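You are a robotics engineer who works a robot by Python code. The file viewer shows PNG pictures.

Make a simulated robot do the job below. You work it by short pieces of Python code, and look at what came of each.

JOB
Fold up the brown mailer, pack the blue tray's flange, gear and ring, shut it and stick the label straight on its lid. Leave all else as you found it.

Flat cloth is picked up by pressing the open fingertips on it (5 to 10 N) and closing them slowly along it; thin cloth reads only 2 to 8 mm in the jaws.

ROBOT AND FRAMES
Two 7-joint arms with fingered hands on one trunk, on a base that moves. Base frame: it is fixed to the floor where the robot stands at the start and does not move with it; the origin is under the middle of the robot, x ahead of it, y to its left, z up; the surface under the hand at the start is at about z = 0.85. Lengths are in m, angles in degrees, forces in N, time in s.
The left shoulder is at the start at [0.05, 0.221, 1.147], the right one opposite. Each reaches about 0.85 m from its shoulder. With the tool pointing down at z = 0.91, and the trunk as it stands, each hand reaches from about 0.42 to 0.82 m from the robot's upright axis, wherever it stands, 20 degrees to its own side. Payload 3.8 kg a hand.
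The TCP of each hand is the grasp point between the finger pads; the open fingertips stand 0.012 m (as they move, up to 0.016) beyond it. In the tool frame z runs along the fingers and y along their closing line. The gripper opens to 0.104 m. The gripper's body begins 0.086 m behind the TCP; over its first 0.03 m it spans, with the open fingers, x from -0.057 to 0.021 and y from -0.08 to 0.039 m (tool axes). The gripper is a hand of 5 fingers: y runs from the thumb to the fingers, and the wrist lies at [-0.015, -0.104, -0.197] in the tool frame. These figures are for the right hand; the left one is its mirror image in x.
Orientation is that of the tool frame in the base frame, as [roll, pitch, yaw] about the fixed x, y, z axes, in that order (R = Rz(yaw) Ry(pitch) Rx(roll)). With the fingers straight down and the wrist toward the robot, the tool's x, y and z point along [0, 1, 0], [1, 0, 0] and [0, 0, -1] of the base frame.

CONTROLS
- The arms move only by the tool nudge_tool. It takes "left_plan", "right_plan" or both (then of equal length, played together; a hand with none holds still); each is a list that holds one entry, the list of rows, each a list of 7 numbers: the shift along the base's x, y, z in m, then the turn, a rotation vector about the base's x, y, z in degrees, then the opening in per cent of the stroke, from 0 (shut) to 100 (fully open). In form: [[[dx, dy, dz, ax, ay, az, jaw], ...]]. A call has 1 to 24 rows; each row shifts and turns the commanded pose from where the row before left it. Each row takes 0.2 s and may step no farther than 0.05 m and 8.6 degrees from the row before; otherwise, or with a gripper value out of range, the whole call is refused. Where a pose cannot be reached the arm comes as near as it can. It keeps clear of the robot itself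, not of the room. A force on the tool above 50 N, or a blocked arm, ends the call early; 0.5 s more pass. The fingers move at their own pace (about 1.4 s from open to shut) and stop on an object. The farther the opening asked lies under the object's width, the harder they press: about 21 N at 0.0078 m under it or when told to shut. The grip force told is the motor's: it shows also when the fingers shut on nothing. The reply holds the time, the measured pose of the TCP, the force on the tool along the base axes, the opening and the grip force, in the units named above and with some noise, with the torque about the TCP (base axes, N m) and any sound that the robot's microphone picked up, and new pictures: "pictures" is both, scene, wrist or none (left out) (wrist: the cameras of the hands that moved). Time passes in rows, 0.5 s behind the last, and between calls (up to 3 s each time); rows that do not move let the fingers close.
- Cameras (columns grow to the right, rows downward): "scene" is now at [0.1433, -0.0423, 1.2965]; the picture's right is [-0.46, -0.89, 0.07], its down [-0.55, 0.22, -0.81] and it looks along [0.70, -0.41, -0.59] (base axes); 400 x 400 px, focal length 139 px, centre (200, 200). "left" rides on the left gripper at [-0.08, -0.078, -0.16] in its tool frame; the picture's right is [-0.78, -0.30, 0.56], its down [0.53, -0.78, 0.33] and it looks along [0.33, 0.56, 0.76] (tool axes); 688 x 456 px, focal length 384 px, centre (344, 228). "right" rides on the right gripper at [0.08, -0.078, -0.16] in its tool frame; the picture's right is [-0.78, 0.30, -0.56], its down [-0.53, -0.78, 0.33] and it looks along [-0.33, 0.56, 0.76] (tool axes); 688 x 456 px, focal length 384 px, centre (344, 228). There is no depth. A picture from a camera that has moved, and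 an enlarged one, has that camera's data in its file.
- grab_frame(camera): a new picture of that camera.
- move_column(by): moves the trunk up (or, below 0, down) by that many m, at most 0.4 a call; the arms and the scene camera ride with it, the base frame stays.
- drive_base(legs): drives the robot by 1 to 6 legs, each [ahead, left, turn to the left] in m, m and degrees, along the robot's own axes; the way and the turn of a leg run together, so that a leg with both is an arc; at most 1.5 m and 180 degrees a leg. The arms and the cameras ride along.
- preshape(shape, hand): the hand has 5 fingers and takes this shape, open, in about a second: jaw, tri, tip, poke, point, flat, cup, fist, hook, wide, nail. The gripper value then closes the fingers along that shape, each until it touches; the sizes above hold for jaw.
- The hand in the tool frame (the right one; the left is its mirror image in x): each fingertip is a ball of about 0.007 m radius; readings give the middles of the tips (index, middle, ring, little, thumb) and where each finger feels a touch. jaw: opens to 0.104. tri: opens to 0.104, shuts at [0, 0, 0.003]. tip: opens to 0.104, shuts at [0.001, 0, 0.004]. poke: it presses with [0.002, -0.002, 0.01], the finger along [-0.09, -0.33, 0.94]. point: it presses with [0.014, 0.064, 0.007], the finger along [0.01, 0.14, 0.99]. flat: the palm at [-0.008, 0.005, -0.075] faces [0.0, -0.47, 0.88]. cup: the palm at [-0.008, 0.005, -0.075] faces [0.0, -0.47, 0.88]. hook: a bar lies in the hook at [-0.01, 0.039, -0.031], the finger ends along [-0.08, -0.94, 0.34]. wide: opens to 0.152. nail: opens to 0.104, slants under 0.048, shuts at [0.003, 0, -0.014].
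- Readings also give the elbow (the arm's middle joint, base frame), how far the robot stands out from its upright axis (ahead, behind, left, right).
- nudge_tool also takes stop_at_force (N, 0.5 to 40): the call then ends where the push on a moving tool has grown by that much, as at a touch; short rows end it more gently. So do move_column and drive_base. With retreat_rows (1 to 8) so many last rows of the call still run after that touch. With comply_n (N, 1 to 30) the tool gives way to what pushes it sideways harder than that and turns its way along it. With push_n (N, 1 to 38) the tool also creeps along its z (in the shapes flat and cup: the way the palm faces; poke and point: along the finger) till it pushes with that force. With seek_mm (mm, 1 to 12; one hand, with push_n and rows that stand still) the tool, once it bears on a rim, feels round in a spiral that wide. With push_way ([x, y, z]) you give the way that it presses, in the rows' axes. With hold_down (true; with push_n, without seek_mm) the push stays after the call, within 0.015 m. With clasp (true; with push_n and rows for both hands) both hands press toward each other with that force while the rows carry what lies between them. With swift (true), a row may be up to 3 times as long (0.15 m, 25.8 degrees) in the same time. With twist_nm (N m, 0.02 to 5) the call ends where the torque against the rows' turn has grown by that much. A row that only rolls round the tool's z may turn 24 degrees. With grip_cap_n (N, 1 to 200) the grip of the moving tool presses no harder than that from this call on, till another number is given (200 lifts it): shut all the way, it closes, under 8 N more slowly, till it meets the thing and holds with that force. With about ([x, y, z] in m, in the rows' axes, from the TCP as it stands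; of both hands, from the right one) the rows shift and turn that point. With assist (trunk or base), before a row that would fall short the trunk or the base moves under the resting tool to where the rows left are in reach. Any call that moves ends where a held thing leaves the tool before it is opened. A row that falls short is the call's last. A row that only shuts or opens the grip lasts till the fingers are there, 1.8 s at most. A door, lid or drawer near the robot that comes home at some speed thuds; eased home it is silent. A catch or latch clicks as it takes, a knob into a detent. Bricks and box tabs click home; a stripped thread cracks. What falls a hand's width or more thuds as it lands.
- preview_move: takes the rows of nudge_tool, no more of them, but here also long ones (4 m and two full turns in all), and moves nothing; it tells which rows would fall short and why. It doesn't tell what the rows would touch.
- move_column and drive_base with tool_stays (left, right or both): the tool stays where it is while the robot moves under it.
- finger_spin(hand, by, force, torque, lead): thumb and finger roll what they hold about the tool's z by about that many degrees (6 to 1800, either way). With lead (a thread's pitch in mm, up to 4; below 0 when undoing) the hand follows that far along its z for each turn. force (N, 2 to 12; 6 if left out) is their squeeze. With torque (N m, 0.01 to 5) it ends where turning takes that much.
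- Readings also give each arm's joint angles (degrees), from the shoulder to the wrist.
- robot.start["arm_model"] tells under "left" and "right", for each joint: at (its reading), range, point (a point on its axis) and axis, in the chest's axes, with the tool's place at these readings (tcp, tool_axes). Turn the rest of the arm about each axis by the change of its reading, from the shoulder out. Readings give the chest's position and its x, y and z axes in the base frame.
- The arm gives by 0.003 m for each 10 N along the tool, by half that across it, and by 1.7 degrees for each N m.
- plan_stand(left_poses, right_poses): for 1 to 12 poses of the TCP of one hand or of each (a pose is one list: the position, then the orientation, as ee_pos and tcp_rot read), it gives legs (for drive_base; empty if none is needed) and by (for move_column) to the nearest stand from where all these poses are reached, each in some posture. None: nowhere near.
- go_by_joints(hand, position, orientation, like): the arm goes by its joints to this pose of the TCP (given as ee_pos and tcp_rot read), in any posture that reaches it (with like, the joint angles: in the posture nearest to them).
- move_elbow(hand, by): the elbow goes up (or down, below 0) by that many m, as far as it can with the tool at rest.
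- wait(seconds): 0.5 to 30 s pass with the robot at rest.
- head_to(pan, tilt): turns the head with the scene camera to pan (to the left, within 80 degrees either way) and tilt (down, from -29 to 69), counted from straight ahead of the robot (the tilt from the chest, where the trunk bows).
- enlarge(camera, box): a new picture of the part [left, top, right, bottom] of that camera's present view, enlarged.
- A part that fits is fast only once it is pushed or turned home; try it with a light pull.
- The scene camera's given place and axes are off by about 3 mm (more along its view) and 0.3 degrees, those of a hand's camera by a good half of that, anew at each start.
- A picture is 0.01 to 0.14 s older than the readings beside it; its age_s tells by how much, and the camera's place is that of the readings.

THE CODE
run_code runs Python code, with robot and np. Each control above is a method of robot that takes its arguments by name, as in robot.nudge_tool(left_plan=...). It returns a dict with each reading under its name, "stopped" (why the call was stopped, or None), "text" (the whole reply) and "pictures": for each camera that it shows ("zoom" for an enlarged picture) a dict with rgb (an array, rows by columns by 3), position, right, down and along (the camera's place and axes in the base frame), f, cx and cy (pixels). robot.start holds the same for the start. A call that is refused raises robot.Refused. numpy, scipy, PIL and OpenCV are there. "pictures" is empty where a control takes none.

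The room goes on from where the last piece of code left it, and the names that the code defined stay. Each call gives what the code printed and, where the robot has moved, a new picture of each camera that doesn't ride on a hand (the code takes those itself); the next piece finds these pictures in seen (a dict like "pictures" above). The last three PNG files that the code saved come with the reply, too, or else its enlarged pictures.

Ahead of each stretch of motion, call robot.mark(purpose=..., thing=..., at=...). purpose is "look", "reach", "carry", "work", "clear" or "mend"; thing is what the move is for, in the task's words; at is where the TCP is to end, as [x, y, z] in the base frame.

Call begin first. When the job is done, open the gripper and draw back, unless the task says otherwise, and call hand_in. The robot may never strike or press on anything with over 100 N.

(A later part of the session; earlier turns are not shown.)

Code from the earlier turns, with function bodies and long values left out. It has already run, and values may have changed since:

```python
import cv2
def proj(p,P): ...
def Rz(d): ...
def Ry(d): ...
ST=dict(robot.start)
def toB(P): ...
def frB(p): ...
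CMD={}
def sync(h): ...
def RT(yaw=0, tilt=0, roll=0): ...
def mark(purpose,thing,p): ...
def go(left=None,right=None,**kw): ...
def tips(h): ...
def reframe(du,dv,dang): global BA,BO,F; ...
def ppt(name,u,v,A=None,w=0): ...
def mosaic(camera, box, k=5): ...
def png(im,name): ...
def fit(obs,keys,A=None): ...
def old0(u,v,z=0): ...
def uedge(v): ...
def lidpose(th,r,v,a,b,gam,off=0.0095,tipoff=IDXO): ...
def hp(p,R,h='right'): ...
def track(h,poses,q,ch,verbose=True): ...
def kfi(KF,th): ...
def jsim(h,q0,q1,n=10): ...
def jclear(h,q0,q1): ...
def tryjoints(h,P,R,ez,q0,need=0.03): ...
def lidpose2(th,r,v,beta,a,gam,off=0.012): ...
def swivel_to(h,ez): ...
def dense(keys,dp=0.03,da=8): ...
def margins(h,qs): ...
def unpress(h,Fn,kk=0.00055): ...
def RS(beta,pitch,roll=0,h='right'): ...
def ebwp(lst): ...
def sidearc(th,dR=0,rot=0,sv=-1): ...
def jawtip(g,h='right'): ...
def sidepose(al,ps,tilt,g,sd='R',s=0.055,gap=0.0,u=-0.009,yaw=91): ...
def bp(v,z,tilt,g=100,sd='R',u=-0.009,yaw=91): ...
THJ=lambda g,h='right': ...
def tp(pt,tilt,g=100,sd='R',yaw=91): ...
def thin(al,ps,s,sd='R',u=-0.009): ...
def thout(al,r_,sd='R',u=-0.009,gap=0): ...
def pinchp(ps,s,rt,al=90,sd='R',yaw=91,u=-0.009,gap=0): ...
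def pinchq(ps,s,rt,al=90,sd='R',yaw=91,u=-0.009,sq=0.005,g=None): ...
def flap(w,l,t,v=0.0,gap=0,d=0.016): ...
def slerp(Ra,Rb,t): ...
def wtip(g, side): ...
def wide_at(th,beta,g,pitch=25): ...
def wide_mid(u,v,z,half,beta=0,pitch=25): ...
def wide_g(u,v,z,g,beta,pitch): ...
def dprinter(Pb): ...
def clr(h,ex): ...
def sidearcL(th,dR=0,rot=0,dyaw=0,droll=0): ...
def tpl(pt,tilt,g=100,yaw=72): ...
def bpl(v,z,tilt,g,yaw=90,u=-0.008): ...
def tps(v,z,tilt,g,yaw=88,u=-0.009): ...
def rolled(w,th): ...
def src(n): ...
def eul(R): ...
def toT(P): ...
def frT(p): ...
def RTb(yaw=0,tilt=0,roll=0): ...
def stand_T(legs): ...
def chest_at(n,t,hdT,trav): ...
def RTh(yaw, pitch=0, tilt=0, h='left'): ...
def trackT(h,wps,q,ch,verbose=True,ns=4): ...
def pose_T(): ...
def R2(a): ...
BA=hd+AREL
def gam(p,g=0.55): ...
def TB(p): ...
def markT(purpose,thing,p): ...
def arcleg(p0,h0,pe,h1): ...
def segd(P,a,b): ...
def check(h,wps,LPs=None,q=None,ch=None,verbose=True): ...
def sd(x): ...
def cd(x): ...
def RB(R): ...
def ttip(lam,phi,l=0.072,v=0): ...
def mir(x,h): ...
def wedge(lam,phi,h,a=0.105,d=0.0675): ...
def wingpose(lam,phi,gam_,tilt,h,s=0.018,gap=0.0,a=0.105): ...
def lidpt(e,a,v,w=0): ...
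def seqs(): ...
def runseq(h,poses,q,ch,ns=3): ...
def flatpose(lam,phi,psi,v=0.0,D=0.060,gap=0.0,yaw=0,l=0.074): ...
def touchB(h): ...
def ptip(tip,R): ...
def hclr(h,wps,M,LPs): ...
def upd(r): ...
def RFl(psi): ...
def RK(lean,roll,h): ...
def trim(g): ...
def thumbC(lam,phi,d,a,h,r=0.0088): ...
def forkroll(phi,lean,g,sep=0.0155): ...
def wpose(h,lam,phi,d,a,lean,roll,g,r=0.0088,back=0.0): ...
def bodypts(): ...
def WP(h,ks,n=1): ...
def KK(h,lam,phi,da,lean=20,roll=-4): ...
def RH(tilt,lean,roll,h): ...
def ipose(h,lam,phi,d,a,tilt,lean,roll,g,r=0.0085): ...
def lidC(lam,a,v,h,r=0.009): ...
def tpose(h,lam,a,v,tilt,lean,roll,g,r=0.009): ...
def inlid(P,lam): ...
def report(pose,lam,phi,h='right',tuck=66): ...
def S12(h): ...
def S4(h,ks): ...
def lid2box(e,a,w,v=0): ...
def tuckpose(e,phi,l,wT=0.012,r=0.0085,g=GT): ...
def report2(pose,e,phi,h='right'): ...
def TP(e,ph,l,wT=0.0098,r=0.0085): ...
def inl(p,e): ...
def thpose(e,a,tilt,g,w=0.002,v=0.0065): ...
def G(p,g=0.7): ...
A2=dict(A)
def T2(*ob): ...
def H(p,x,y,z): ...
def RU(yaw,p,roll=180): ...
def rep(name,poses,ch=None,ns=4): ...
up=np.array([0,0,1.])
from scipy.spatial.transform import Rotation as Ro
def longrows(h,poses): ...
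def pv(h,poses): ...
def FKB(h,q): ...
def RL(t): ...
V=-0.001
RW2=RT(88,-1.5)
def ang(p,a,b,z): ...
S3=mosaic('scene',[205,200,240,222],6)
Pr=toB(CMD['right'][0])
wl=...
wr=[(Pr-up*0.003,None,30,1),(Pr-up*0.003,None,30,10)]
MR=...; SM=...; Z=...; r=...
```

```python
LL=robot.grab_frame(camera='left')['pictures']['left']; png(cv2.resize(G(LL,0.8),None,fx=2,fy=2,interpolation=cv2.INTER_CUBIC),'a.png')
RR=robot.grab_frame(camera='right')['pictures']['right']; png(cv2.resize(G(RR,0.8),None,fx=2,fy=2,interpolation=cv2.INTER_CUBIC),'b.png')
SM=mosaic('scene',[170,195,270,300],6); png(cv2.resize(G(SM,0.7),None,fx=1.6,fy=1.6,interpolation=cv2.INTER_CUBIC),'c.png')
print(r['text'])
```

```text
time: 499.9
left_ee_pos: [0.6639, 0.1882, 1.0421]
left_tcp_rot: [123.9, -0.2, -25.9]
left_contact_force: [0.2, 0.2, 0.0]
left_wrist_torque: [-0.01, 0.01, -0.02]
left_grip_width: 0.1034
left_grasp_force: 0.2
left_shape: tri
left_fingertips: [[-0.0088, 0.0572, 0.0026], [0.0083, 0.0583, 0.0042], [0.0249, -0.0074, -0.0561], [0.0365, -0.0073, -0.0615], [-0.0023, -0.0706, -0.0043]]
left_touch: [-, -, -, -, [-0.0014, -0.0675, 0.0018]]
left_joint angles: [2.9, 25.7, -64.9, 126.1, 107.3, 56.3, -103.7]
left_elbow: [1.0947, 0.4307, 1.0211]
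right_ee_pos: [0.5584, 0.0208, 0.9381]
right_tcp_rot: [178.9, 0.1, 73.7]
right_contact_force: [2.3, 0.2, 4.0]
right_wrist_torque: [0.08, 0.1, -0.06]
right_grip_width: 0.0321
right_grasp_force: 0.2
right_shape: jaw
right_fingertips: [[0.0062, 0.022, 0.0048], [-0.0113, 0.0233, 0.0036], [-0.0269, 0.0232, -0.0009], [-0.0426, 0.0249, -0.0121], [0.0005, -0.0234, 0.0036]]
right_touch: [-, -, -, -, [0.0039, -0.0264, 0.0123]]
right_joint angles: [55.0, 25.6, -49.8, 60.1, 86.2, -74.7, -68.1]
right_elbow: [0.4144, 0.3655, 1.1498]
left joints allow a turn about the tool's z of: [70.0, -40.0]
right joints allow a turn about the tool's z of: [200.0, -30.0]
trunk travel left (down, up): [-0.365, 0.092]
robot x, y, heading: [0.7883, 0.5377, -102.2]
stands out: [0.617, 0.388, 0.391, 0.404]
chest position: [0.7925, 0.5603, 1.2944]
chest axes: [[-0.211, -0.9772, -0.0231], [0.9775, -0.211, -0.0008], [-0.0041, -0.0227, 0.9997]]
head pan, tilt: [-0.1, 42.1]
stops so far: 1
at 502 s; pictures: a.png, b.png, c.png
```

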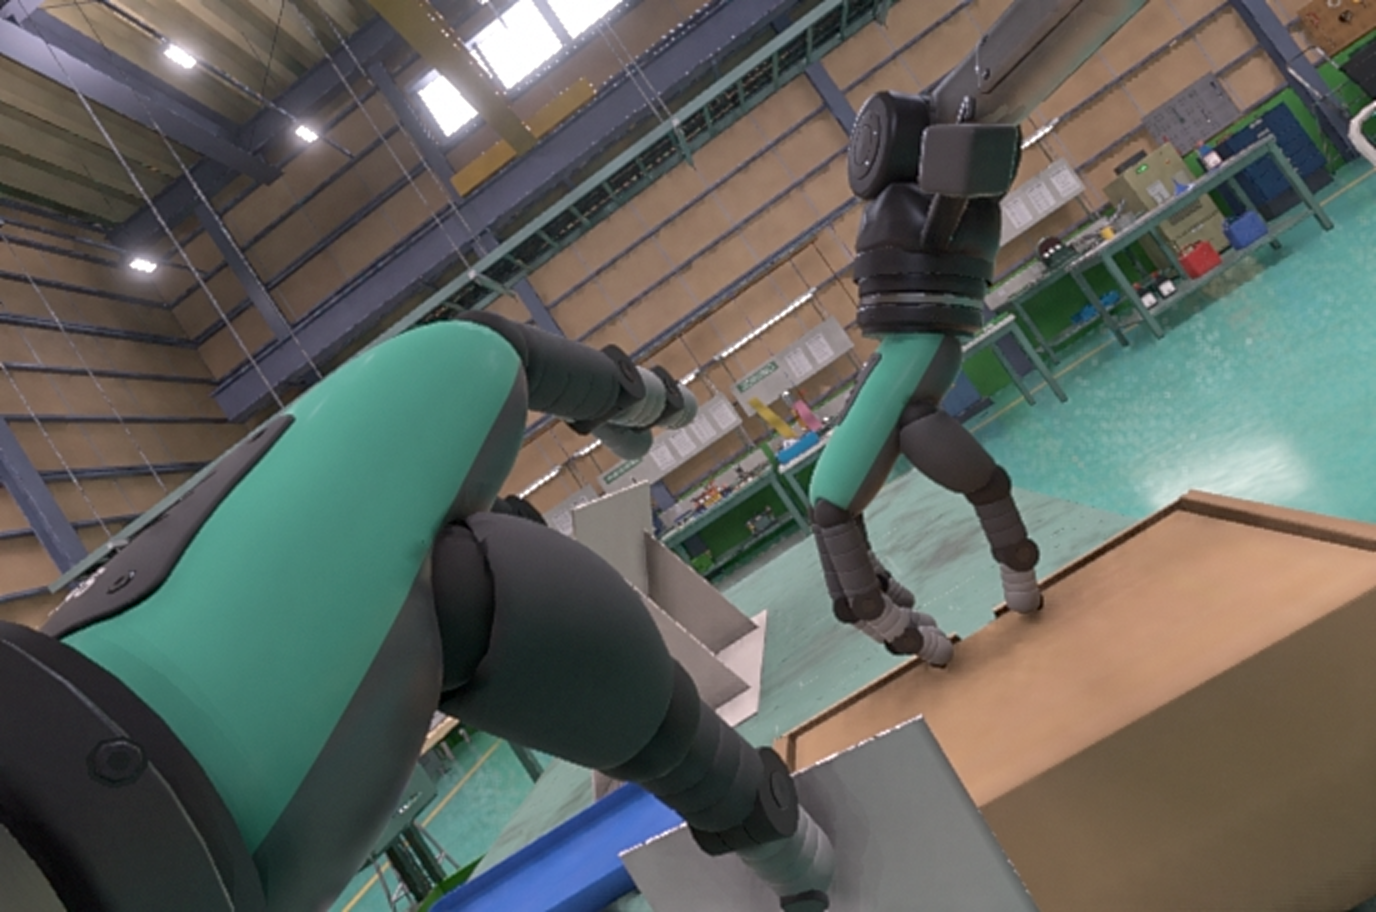

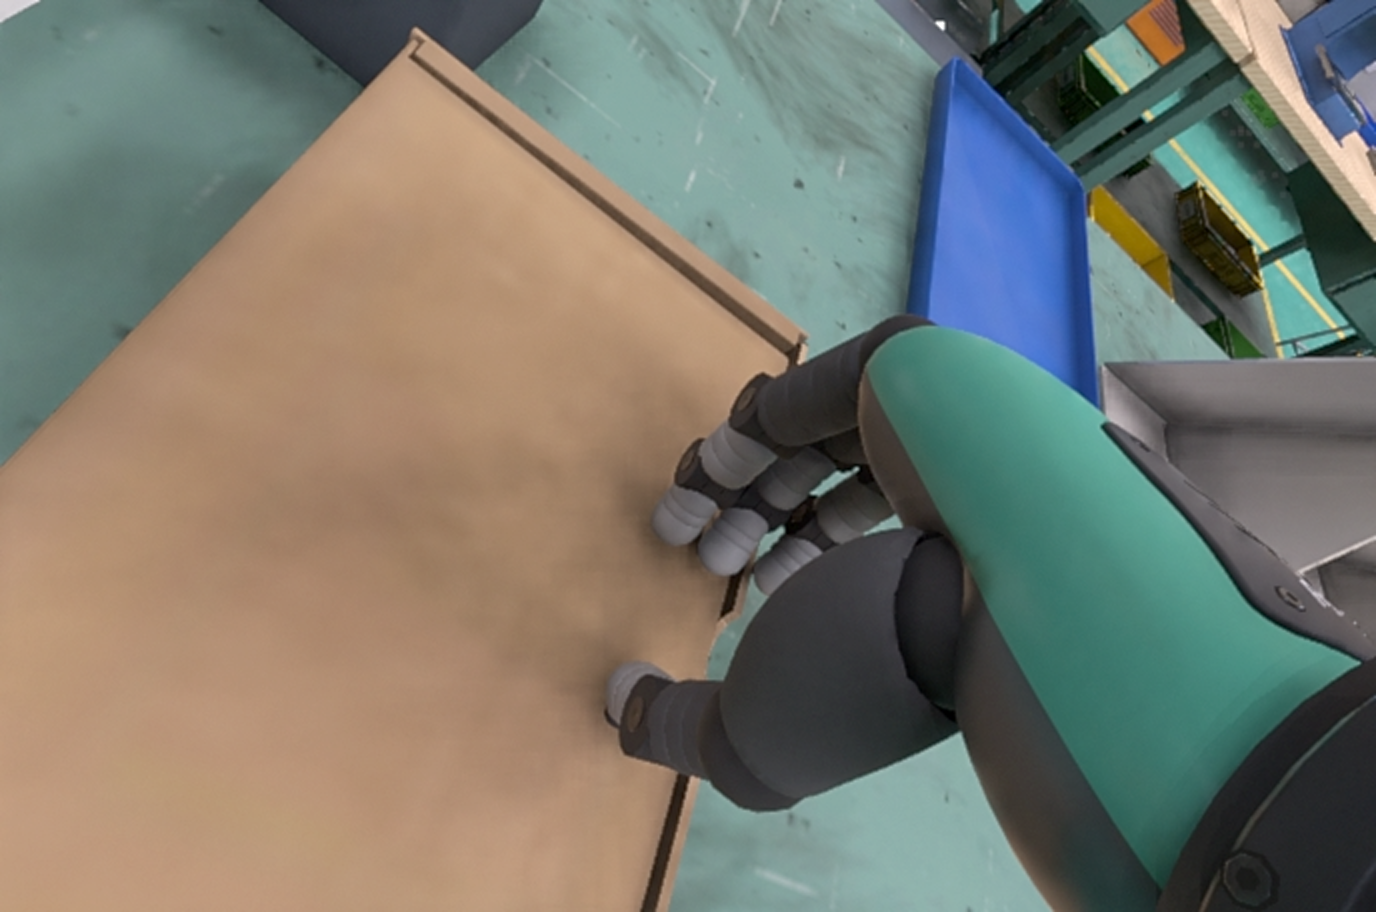

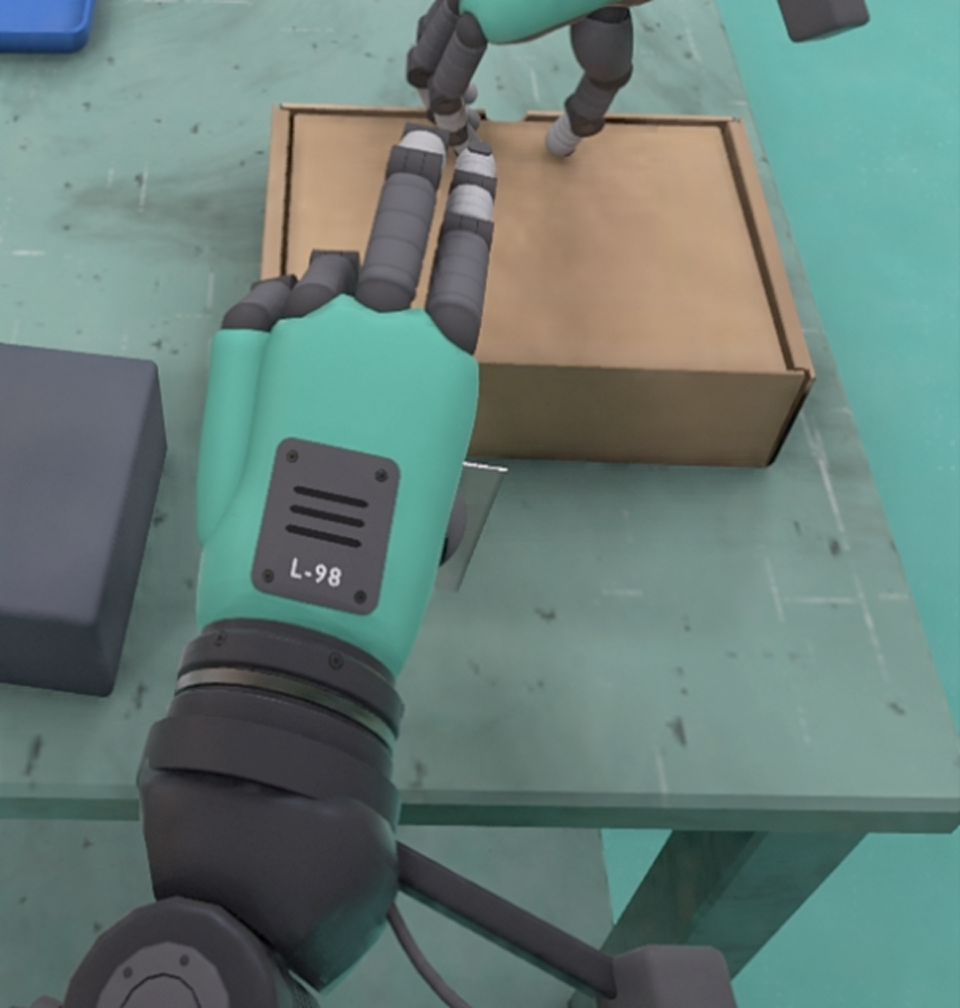

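```python
print(T2((LL,460,358.5),(SM,505/1.6,468/1.6)))
wl=[(np.array([-0.145,0.055,0.212]),RT(-8,-58),15,6),(np.array([-0.09,0.02,0.205]),RT(0,-60),15,3)]
wr=[(np.array([0.04,0.0,0.11]),RW2,30,2),(np.array([0.045,-0.10,0.16]),RT(80,0),30,7)]
r=go(left=wl,right=wr,preview=True); print(r['text'].split('\n')[0])
if 'every row is in reach' in r['text']:
    mark('mend','label',wl[-1][0])
    r=go(left=wl,right=wr,grip_cap_n=3)
    RR=robot.grab_frame(camera='right')['pictures']['right']; png(cv2.resize(G(RR,0.8),None,fx=2,fy=2,interpolation=cv2.INTER_CUBIC),'b.png')
    Z=mosaic('left',[260,150,560,450],3); png(G(Z,0.9),'c.png'); print(touchB('left'),ST['left_fingertips'])
    SM=mosaic('scene',[190,190,262,262],6); png(cv2.resize(G(SM,0.9),None,fx=2,fy=2,interpolation=cv2.INTER_CUBIC),'a.png')
```

```text
(array([-0.18252401,  0.032096  ,  0.15161364]), np.float64(0.0007102387798381715))
9 rows; preview: every row is in reach
left fingertips at the last pose, as now bent (base frame): [[0.592, 0.112, 1.105], [0.609, 0.106, 1.106], [0.645, 0.184, 1.078], [0.657, 0.187, 1.08], [0.616, 0.171, 1.002]]
right fingertips at the last pose, as now bent (base frame): [[0.48, 0.038, 1.006], [0.474, 0.022, 1.006], [0.468, 0.007, 1.01], [0.463, -0.008, 1.022], [0.436, 0.051, 1.007]]
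every row is in reach
t 504.8 stopped: None
  >> left joints allow a turn about the tool's z of: [70.0, -30.0]
  >> right joints allow a turn about the tool's z of: [220.0, -40.0]
  >> stops so far: 1
left box [-0.0891  0.0205  0.2061] F(box) [ 0.3  0.3 -0.3] w 0.05 g 3.0 tri q [9.8, 6.7, -64.3, 108.1, 100.5, 64.1, -104.1] elb [-0.45  0.33  0.16]
    left_touch [None, None, None, None, [0.0003, -0.0404, 0.0066]]
    left joints allow a turn about the tool's z of [70.0, -30.0]
    idx [-0.0802  0.0117  0.2147] thumb [-0.1089  0.0204  0.1649]
right box [ 0.0441 -0.1016  0.1602] F(box) [-0.6 -0.6 -0.5] w 0.0313 g 0.0 jaw q [56.4, 38.0, -43.2, 67.3, 89.0, -81.8, -63.0] elb [-0.28 -0.28  0.32]
    right joints allow a turn about the tool's z of [220.0, -40.0]
    idx [ 0.0416 -0.0788  0.1555] thumb [ 0.0399 -0.1252  0.1571]
    left cmd-meas mm [-0.9 -0.5 -1.1] deg 0.3
    right cmd-meas mm [ 0.9  1.6 -0.2] deg 0.5
[None, None, None, None, array([-0.1036,  0.0209,  0.1678])] [[-0.0087, 0.0119, 0.0034], [0.0089, 0.014, 0.0033], [0.0248, -0.0063, -0.0604], [0.0372, -0.007, -0.0662], [-0.0002, -0.0456, 0.0035]]
at 509 s; pictures: scene, b.png, c.png, a.png
```

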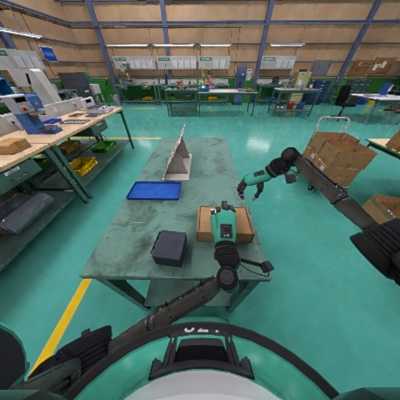

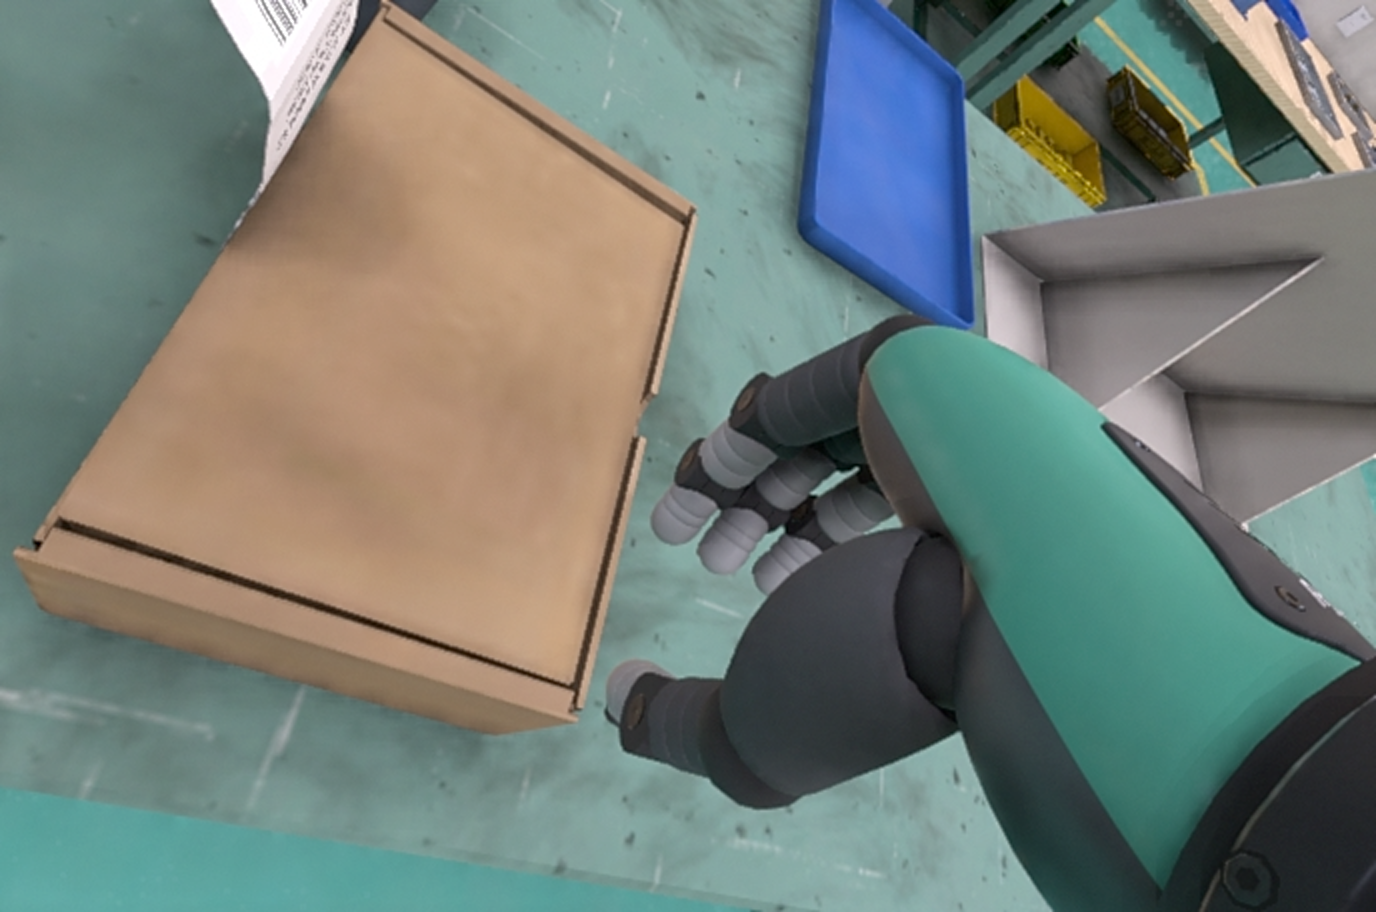

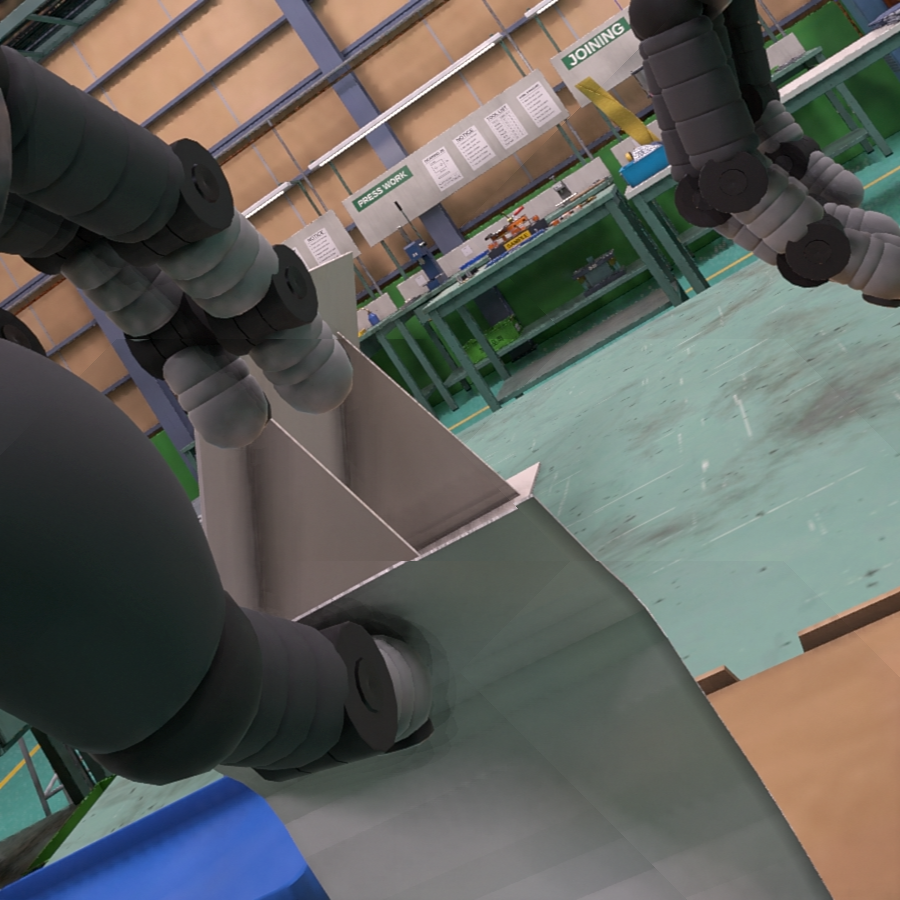

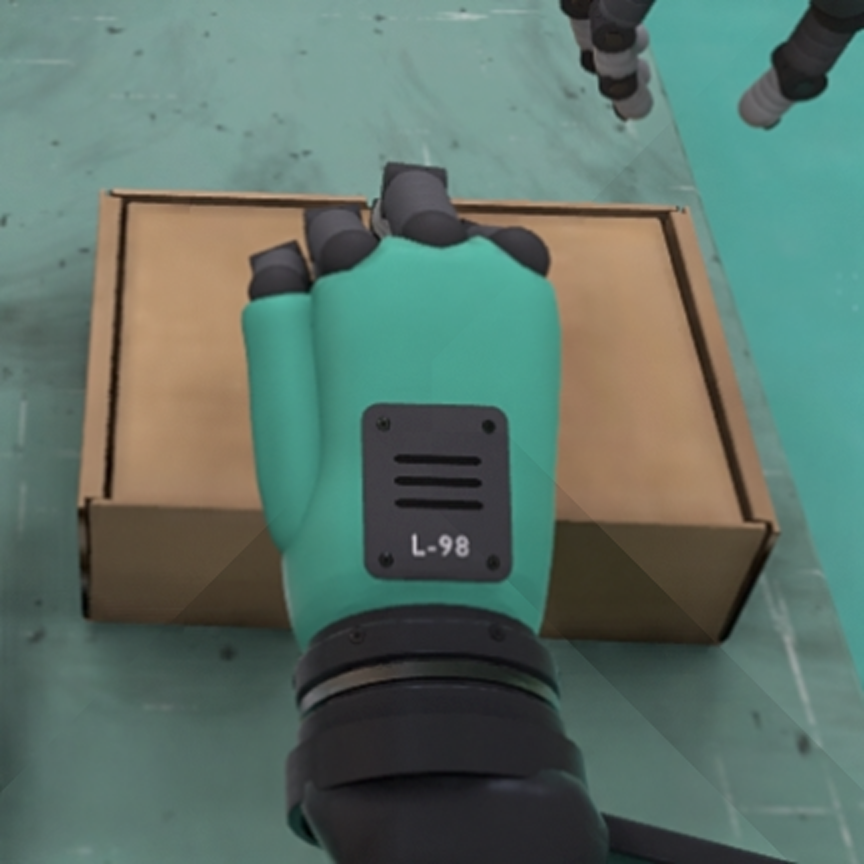

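```python
wl=[(np.array([-0.085,0.015,0.24]),RT(0,-62),0,3),(np.array([-0.07,0.01,0.24]),RT(0,-64),0,4)]
r=go(left=wl,preview=True); print(r['text'].split('\n')[0])
if 'every row is in reach' in r['text']:
    mark('mend','label',wl[-1][0])
    r=go(left=wl,grip_cap_n=12)
    RR=robot.grab_frame(camera='right')['pictures']['right']; png(cv2.resize(G(RR,0.8),None,fx=2,fy=2,interpolation=cv2.INTER_CUBIC),'b.png')
    Z=mosaic('left',[260,150,560,450],3); png(G(Z,0.9),'c.png'); print(touchB('left'),ST['left_fingertips'])
```

```text
7 rows; preview: every row is in reach
left fingertips at the last pose, as now bent (base frame): [[0.583, 0.116, 1.103], [0.6, 0.111, 1.103], [0.63, 0.169, 1.11], [0.643, 0.172, 1.111], [0.594, 0.125, 1.084]]
every row is in reach
t 510.8 stopped: None
  >> left joints allow a turn about the tool's z of: [70.0, -30.0]
  >> stops so far: 1
left box [-0.0678  0.0117  0.241 ] F(box) [ 0.5 -0.3  0.3] w 0.0007 g 12.4 tri q [13.1, 3.3, -63.0, 106.3, 99.4, 63.0, -105.1] elb [-0.44  0.31  0.16]
    left_touch [[-0.0078, -0.002, 0.003], [0.0094, 0.0003, 0.0016], None, None, [-0.001, -0.0022, 0.0029]]
    left joints allow a turn about the tool's z of [70.0, -30.0]
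    idx [-0.0644  0.0042  0.2417] thumb [-0.0693  0.0117  0.234 ]
    left cmd-meas mm [-2.2 -1.7 -1. ] deg 0.5
[array([-0.0659,  0.0039,  0.2379]), array([-0.0663,  0.0211,  0.2406]), None, None, array([-0.0661,  0.0107,  0.2377])] [[-0.0075, 0.0021, 0.0026], [0.0104, 0.0048, 0.0031], [0.0247, -0.0056, -0.0638], [0.036, -0.0076, -0.0695], [0.0, -0.007, 0.0017]]
at 511 s; pictures: scene, b.png, c.png
```

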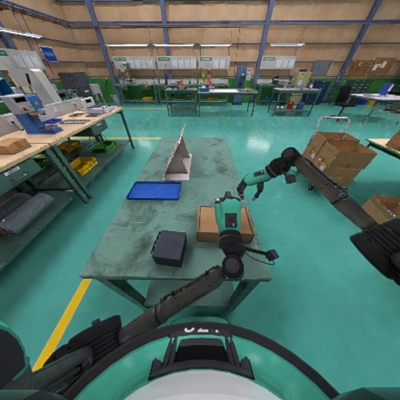

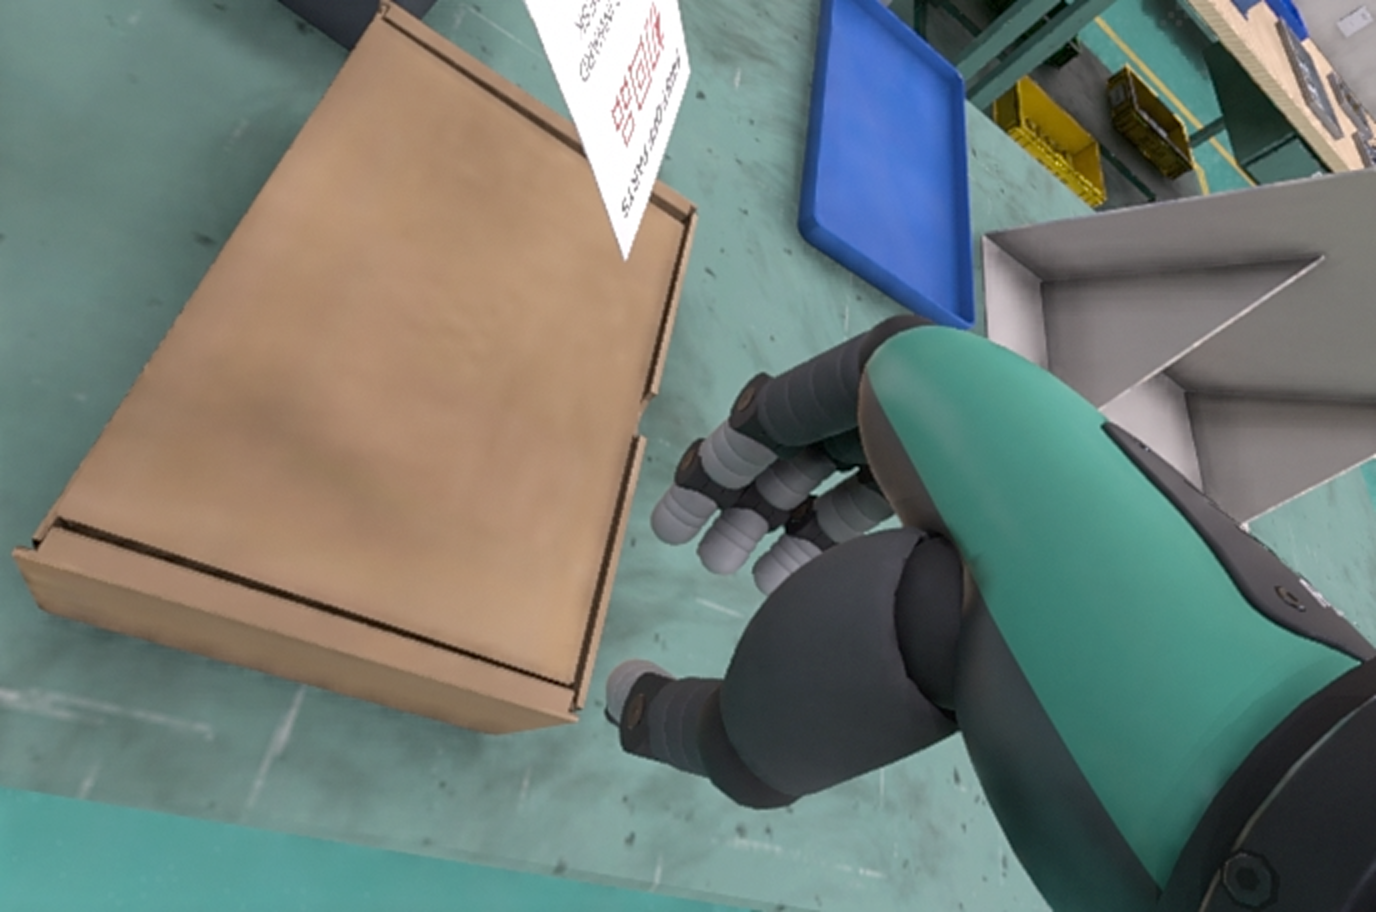

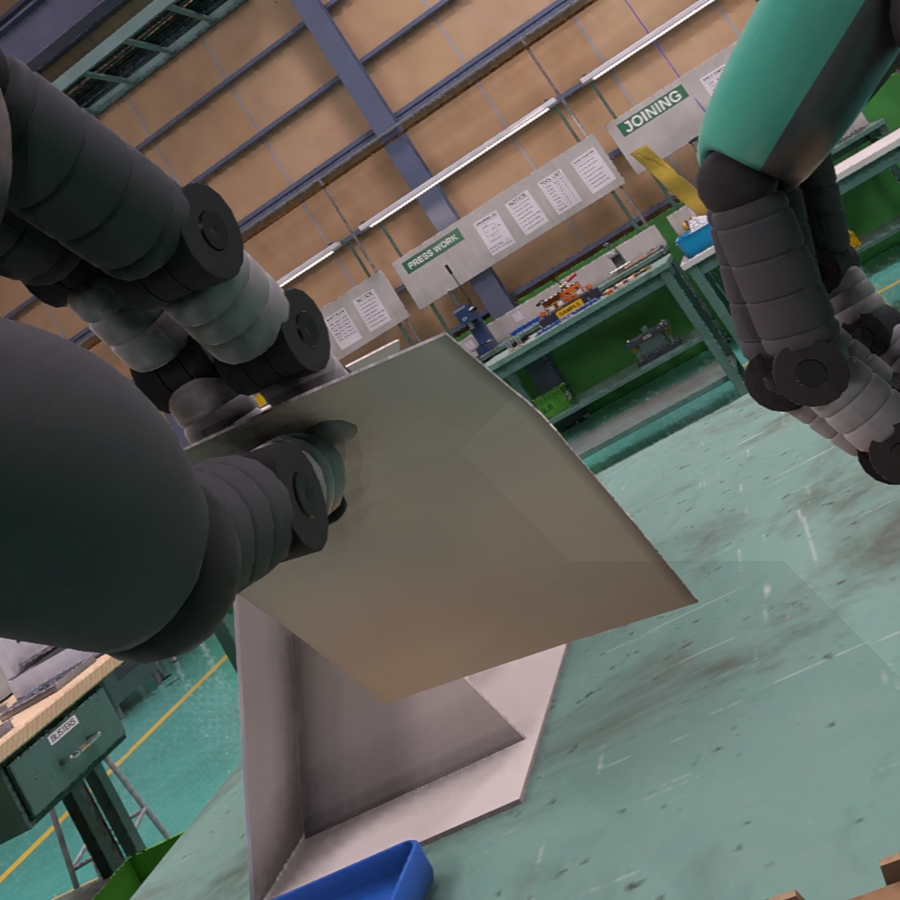

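```python
SM=mosaic('scene',[190,190,262,262],6); png(cv2.resize(G(SM,0.9),None,fx=2,fy=2,interpolation=cv2.INTER_CUBIC),'a.png')
obs=[('lid',-0.304,0.1105,RR,685/2,219/2),('lid',-0.304,-0.1105,RR,573/2,683/2),('lid',-0.155,-0.1105,RR,60/2,519/2),('lid',-0.155,0.1105,RR,386/2,18/2),
('outL',0.078,0.199,RR,697/2,209/2),('outR',0.078,-0.199,RR,578/2,720/2),('outR',-0.078,-0.199,RR,14/2,552/2),('outL',-0.078,0.199,RR,387/2,2/2),('outR',-0.078,-0.121,RR,42/2,611/2),('outR',0.078,-0.121,RR,500/2,735/2)]
A3=fit(obs,['du','dv','yaw','lid'],A2); print('e',180-A3['back']-A3['lid'])
for n,u,v,p,px,py in obs: print(n,u,v,(proj(p,frB(ppt(n,u,v,A3)))-[px,py]).round(1))
MR=mosaic('right',[240,0,360,140],6); png(G(MR,1.0),'b.png')
Z2=mosaic('left',[330,240,510,400],6); png(G(Z2,0.8),'c.png')
```

```text
{'du': -0.0135, 'dv': 0.001, 'yaw': -0.6399, 'lid': 89.518} rms 1.5
e -0.5975200481786231
lid -0.304 0.1105 [1.1 1.3]
lid -0.304 -0.1105 [0.4 1.2]
lid -0.155 -0.1105 [-2.2 -1. ]
lid -0.155 0.1105 [-2.4  0. ]
outL 0.078 0.199 [1.7 0.3]
outR 0.078 -0.199 [1.2 0.5]
outR -0.078 -0.199 [ 2.4 -0.1]
outL -0.078 0.199 [-1.1 -1.4]
outR -0.078 -0.121 [ 1.7 -0.3]
outR 0.078 -0.121 [-3.1 -0. ]
at 511 s; pictures: a.png, b.png, c.png
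```

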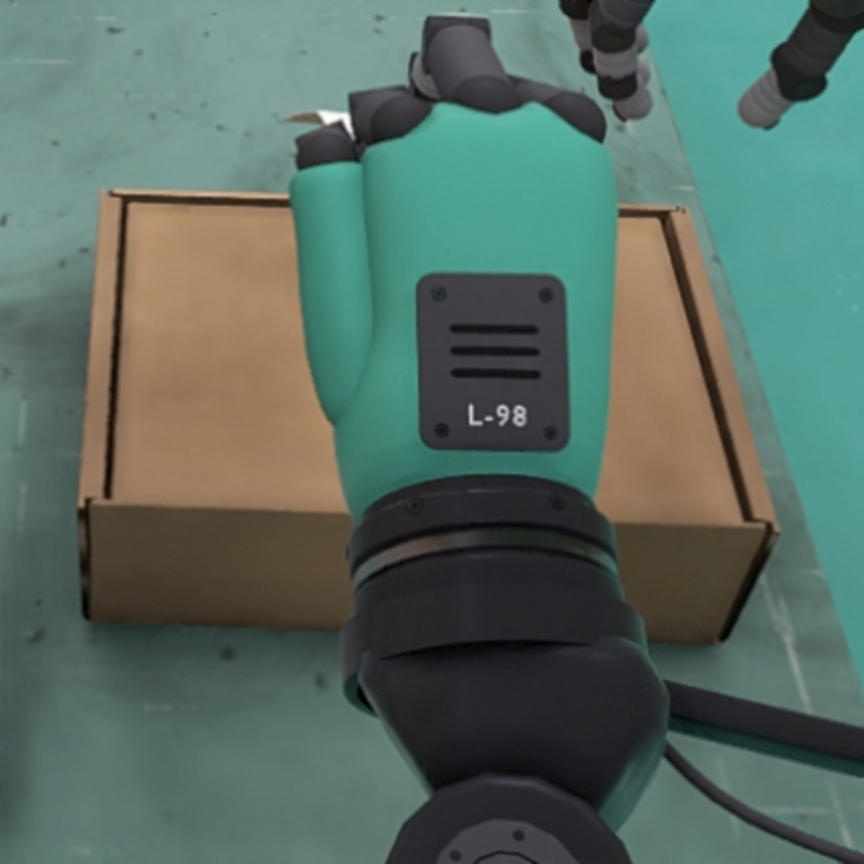

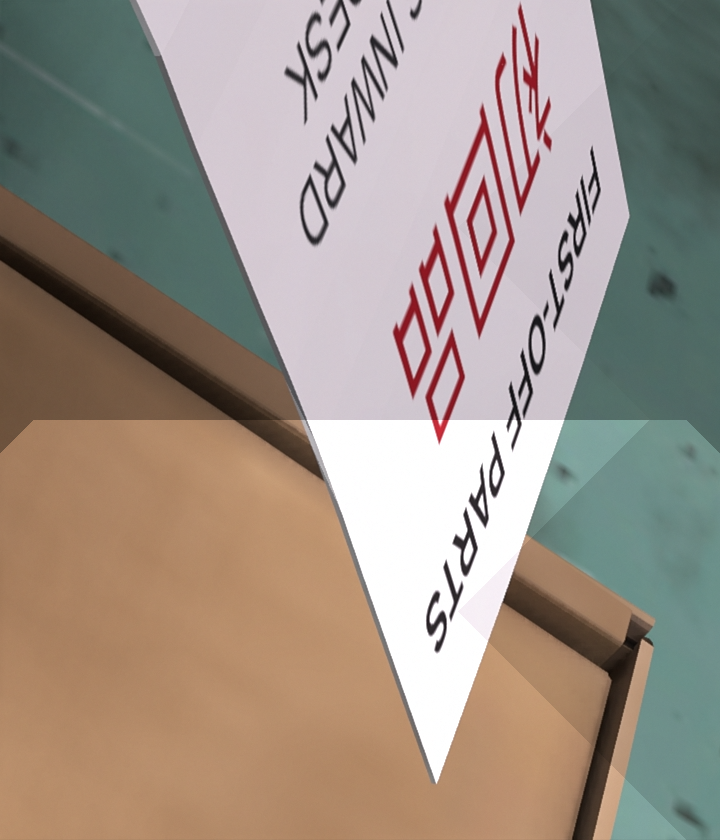

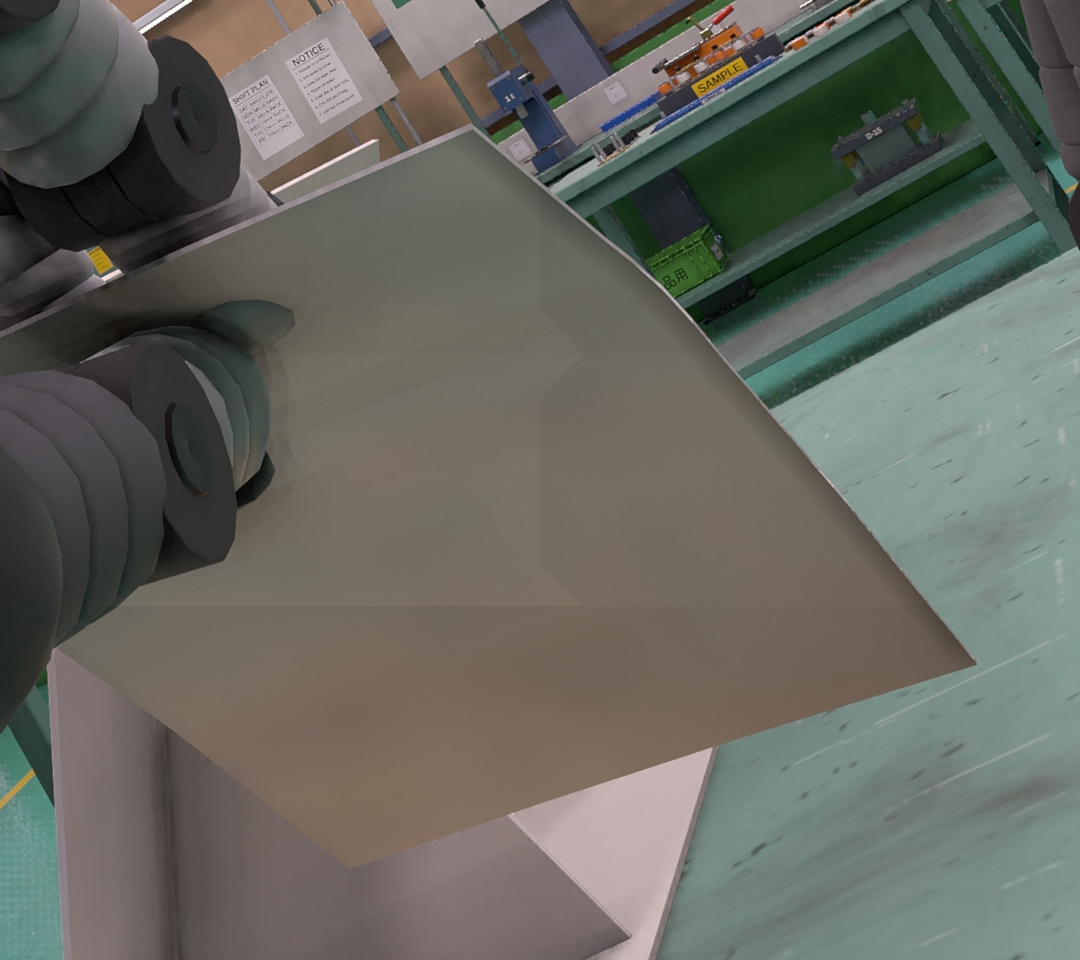

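```python
obs2=[('lid',-0.304,0.1105,SM,64,102),('lid',-0.304,-0.1105,SM,331.5,109.5),('lid',-0.155,0.1105,SM,55.5,249.5),('lid',-0.155,-0.1105,SM,371.5,260),
('outL',0.078,0.199,SM,50.5,96.5),('outR',0.078,-0.199,SM,343,105.5),('outL',-0.078,0.199,SM,39,252.5),('outR',-0.078,-0.199,SM,389.5,266.5)]
fit(obs2,['du','dv','yaw','lid'],A2)
A3=fit(obs+obs2,['du','dv','yaw','lid'],A2)
reframe(A3['du'],A3['dv'],A3['yaw']); A2=dict(A3); A2.update(du=0,dv=0,yaw=0)
c_nf,e2=T2((MR,436,783),(Z2,976,663)); c_ff,e3=T2((MR,629,215),(Z2,353,867)); c_h1,e1=T2((MR,158,57),(Z2,648,272))
print(c_nf.round(4),c_ff.round(4),c_h1.round(4),round(e2,4),round(e3,4),round(e1,4))
w=c_ff-c_nf; print('far edge yaw',np.degrees(np.arctan2(w[1],w[0])),'roll',np.degrees(np.arcsin(w[2]/np.linalg.norm(w))),np.linalg.norm(w)); w/=np.linalg.norm(w)
# the side edge lies in the plane normal to the far edge
def ray(p,x,y):
    o,r_,d_,a_=[np.array(p[k],float) for k in('position','right','down','along')]
    return toB(o),Rz(BA).T@(a_+r_*(x-p['cx'])/p['f']+d_*(y-p['cy'])/p['f'])
def onpl(p,x,y,P,n):
    o,d=ray(p,x,y); return o+d*((P-o)@n)/(d@n)
c_nh=onpl(Z2,472,125,c_nf,w); c_h1b=onpl(Z2,648,272,c_nf,w); print(c_nh.round(4),c_h1b.round(4),np.linalg.norm(c_nh-c_h1b),np.linalg.norm(c_nf-c_h1b))
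rr=robot.grab_frame(camera='left'); print({k:rr[k] for k in rr if k.startswith('left')})
print(toB(np.array(ST['left_ee_pos'])),toB(CMD['left'][0]))
```

```text
{'du': -0.015, 'dv': 0.0024, 'yaw': -0.676, 'lid': 90.0877} rms 0.61
{'du': -0.0136, 'dv': 0.0012, 'yaw': -0.6121, 'lid': 89.7993} rms 1.3
[ 0.019  -0.0194  0.1685] [0.0187 0.0548 0.1774] [-0.0298 -0.0255  0.2212] 0.0008 0.0003 0.0031
far edge yaw 90.22297069814432 roll 6.862157632081224 0.07473303949009466
[-0.0711 -0.0286  0.2421] [-0.0413 -0.0264  0.2247] 0.03461529106785296 0.08275341874922325
{}
[-0.05426874  0.00993448  0.241     ] [-0.05648545  0.00821455  0.24      ]
at 511 s; pictures: none, as the robot has not moved
```

```python
Pm=toB(np.array(ST['left_ee_pos'])); Rc=Rz(BA).T@CMD['left'][1]
ax=np.cross(w,[0,1,0]); Q=Ro.from_rotvec(ax/np.linalg.norm(ax)*np.arcsin(np.linalg.norm(ax))).as_matrix()
print([ (Q@(c-Pm)).round(4) for c in (c_nh,c_h1b,c_nf,c_ff)])
h1=np.array([0.016,-0.0005,-0.0135]); offL=np.array([0.0015,0.0012,0.001])
def lay(Hh,uh,p,g=0,n=2):
    D=Ry(p-26); return (np.array([uh,0,0.0795+Hh])-D@h1-offL,Rz(BA)@D@Q@Rc,g,n)
wl=[lay(0.075,0.0045,26,n=3),lay(0.053,0.0045,26),lay(0.04,-0.007,30),lay(0.025,-0.0135,38),lay(0.012,-0.0175,46),lay(0.004,-0.019,50)]
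for x in wl: print(x[0].round(4))
RW3=Rz(BA)@Ry(5)@Rz(BA).T@RT(88,0.7)
wr=[(np.array([0.05,-0.09,0.16]),RT(82,0),33,7),(np.array([0.038,-0.025,0.135]),RW3,38,4),(np.array([0.024,0.0,0.108]),RW3,38,2)]
r=go(left=wl,right=wr,preview=True); print(r['text'].split('\n')[0])
r2=go(left=wl+[(wl[-1][0]+[-0.06,0,0.01],wl[-1][1],20)],preview=True); print(r2['text'].split('\n')[0])
if 'every row is in reach' in r['text']:
    mark('mend','label',wl[-1][0])
    r=go(left=wl,right=wr)
    MR=mosaic('right',[100,60,560,420],2); png(G(MR,0.9),'b.png')
    Z=mosaic('left',[260,150,560,420],3); png(G(Z,0.9),'c.png'); print(touchB('left'))
    SM=mosaic('scene',[190,190,262,262],6); png(cv2.resize(G(SM,0.9),None,fx=2,fy=2,interpolation=cv2.INTER_CUBIC),'a.png')
```

```text
[array([-0.017 , -0.038 ,  0.0057]), array([ 0.0128, -0.038 , -0.0118]), array([ 0.0732, -0.038 , -0.0685]), array([ 0.0732,  0.0367, -0.0685])]
[-0.013  -0.0007  0.167 ]
[-0.013  -0.0007  0.145 ]
[-0.0235 -0.0007  0.1331]
[-0.0278 -0.0007  0.12  ]
[-0.0294 -0.0007  0.1087]
[-0.0296 -0.0007  0.1013]
13 rows; preview: every row is in reach
left fingertips at the last pose, as now bent (base frame): [[0.569, 0.098, 0.953], [0.586, 0.092, 0.953], [0.616, 0.138, 0.995], [0.628, 0.141, 0.998], [0.578, 0.103, 0.947]]
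right fingertips at the last pose, as now bent (base frame): [[0.587, 0.05, 0.954], [0.583, 0.034, 0.953], [0.579, 0.018, 0.955], [0.576, 0.001, 0.966], [0.541, 0.057, 0.955]]
every row is in reach
15 rows; preview: every row is in reach
left fingertips at the last pose, as now bent (base frame): [[0.584, 0.156, 0.963], [0.602, 0.15, 0.963], [0.631, 0.196, 1.005], [0.643, 0.199, 1.008], [0.593, 0.161, 0.957]]
every row is in reach
t 513.9 stopped: None
  >> left joints allow a turn about the tool's z of: [50.0, -20.0]
  >> right joints allow a turn about the tool's z of: [210.0, -40.0]
  >> stops so far: 1
left box [-0.0281  0.0003  0.1043] F(box) [ 0.4  0.  -0.7] w 0.0002 g 11.3 tri q [14.2, -1.1, -58.9, 91.4, 120.1, 63.0, -101.1] elb [-0.42  0.28  0.16]
    left_touch [[-0.0073, -0.0021, 0.0031], [0.0102, 0.0003, 0.0033], None, None, [-0.0018, -0.0016, 0.0035]]
    left joints allow a turn about the tool's z of [50.0, -20.0]
    idx [-0.0243 -0.007   0.1044] thumb [-0.0323 -0.0006  0.0985]
right box [ 0.0212 -0.0004  0.107 ] F(box) [ 0.8 -0.5 -0.3] w 0.0382 g 0.1 jaw q [54.4, 28.8, -50.0, 67.7, 87.1, -79.4, -59.7] elb [-0.25 -0.24  0.3 ]
    right joints allow a turn about the tool's z of [210.0, -40.0]
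    idx [0.0155 0.027  0.1029] thumb [ 0.0201 -0.0284  0.1041]
    left cmd-meas mm [-1.6 -1.  -3. ] deg 0.6
    right cmd-meas mm [2.8 0.4 1. ] deg 0.4
[array([-0.0272, -0.0073,  0.1013]), array([-0.0263,  0.0103,  0.1009]), None, None, array([-0.0269, -0.0018,  0.1008])]
at 514 s; pictures: scene, b.png, c.png, a.png
```

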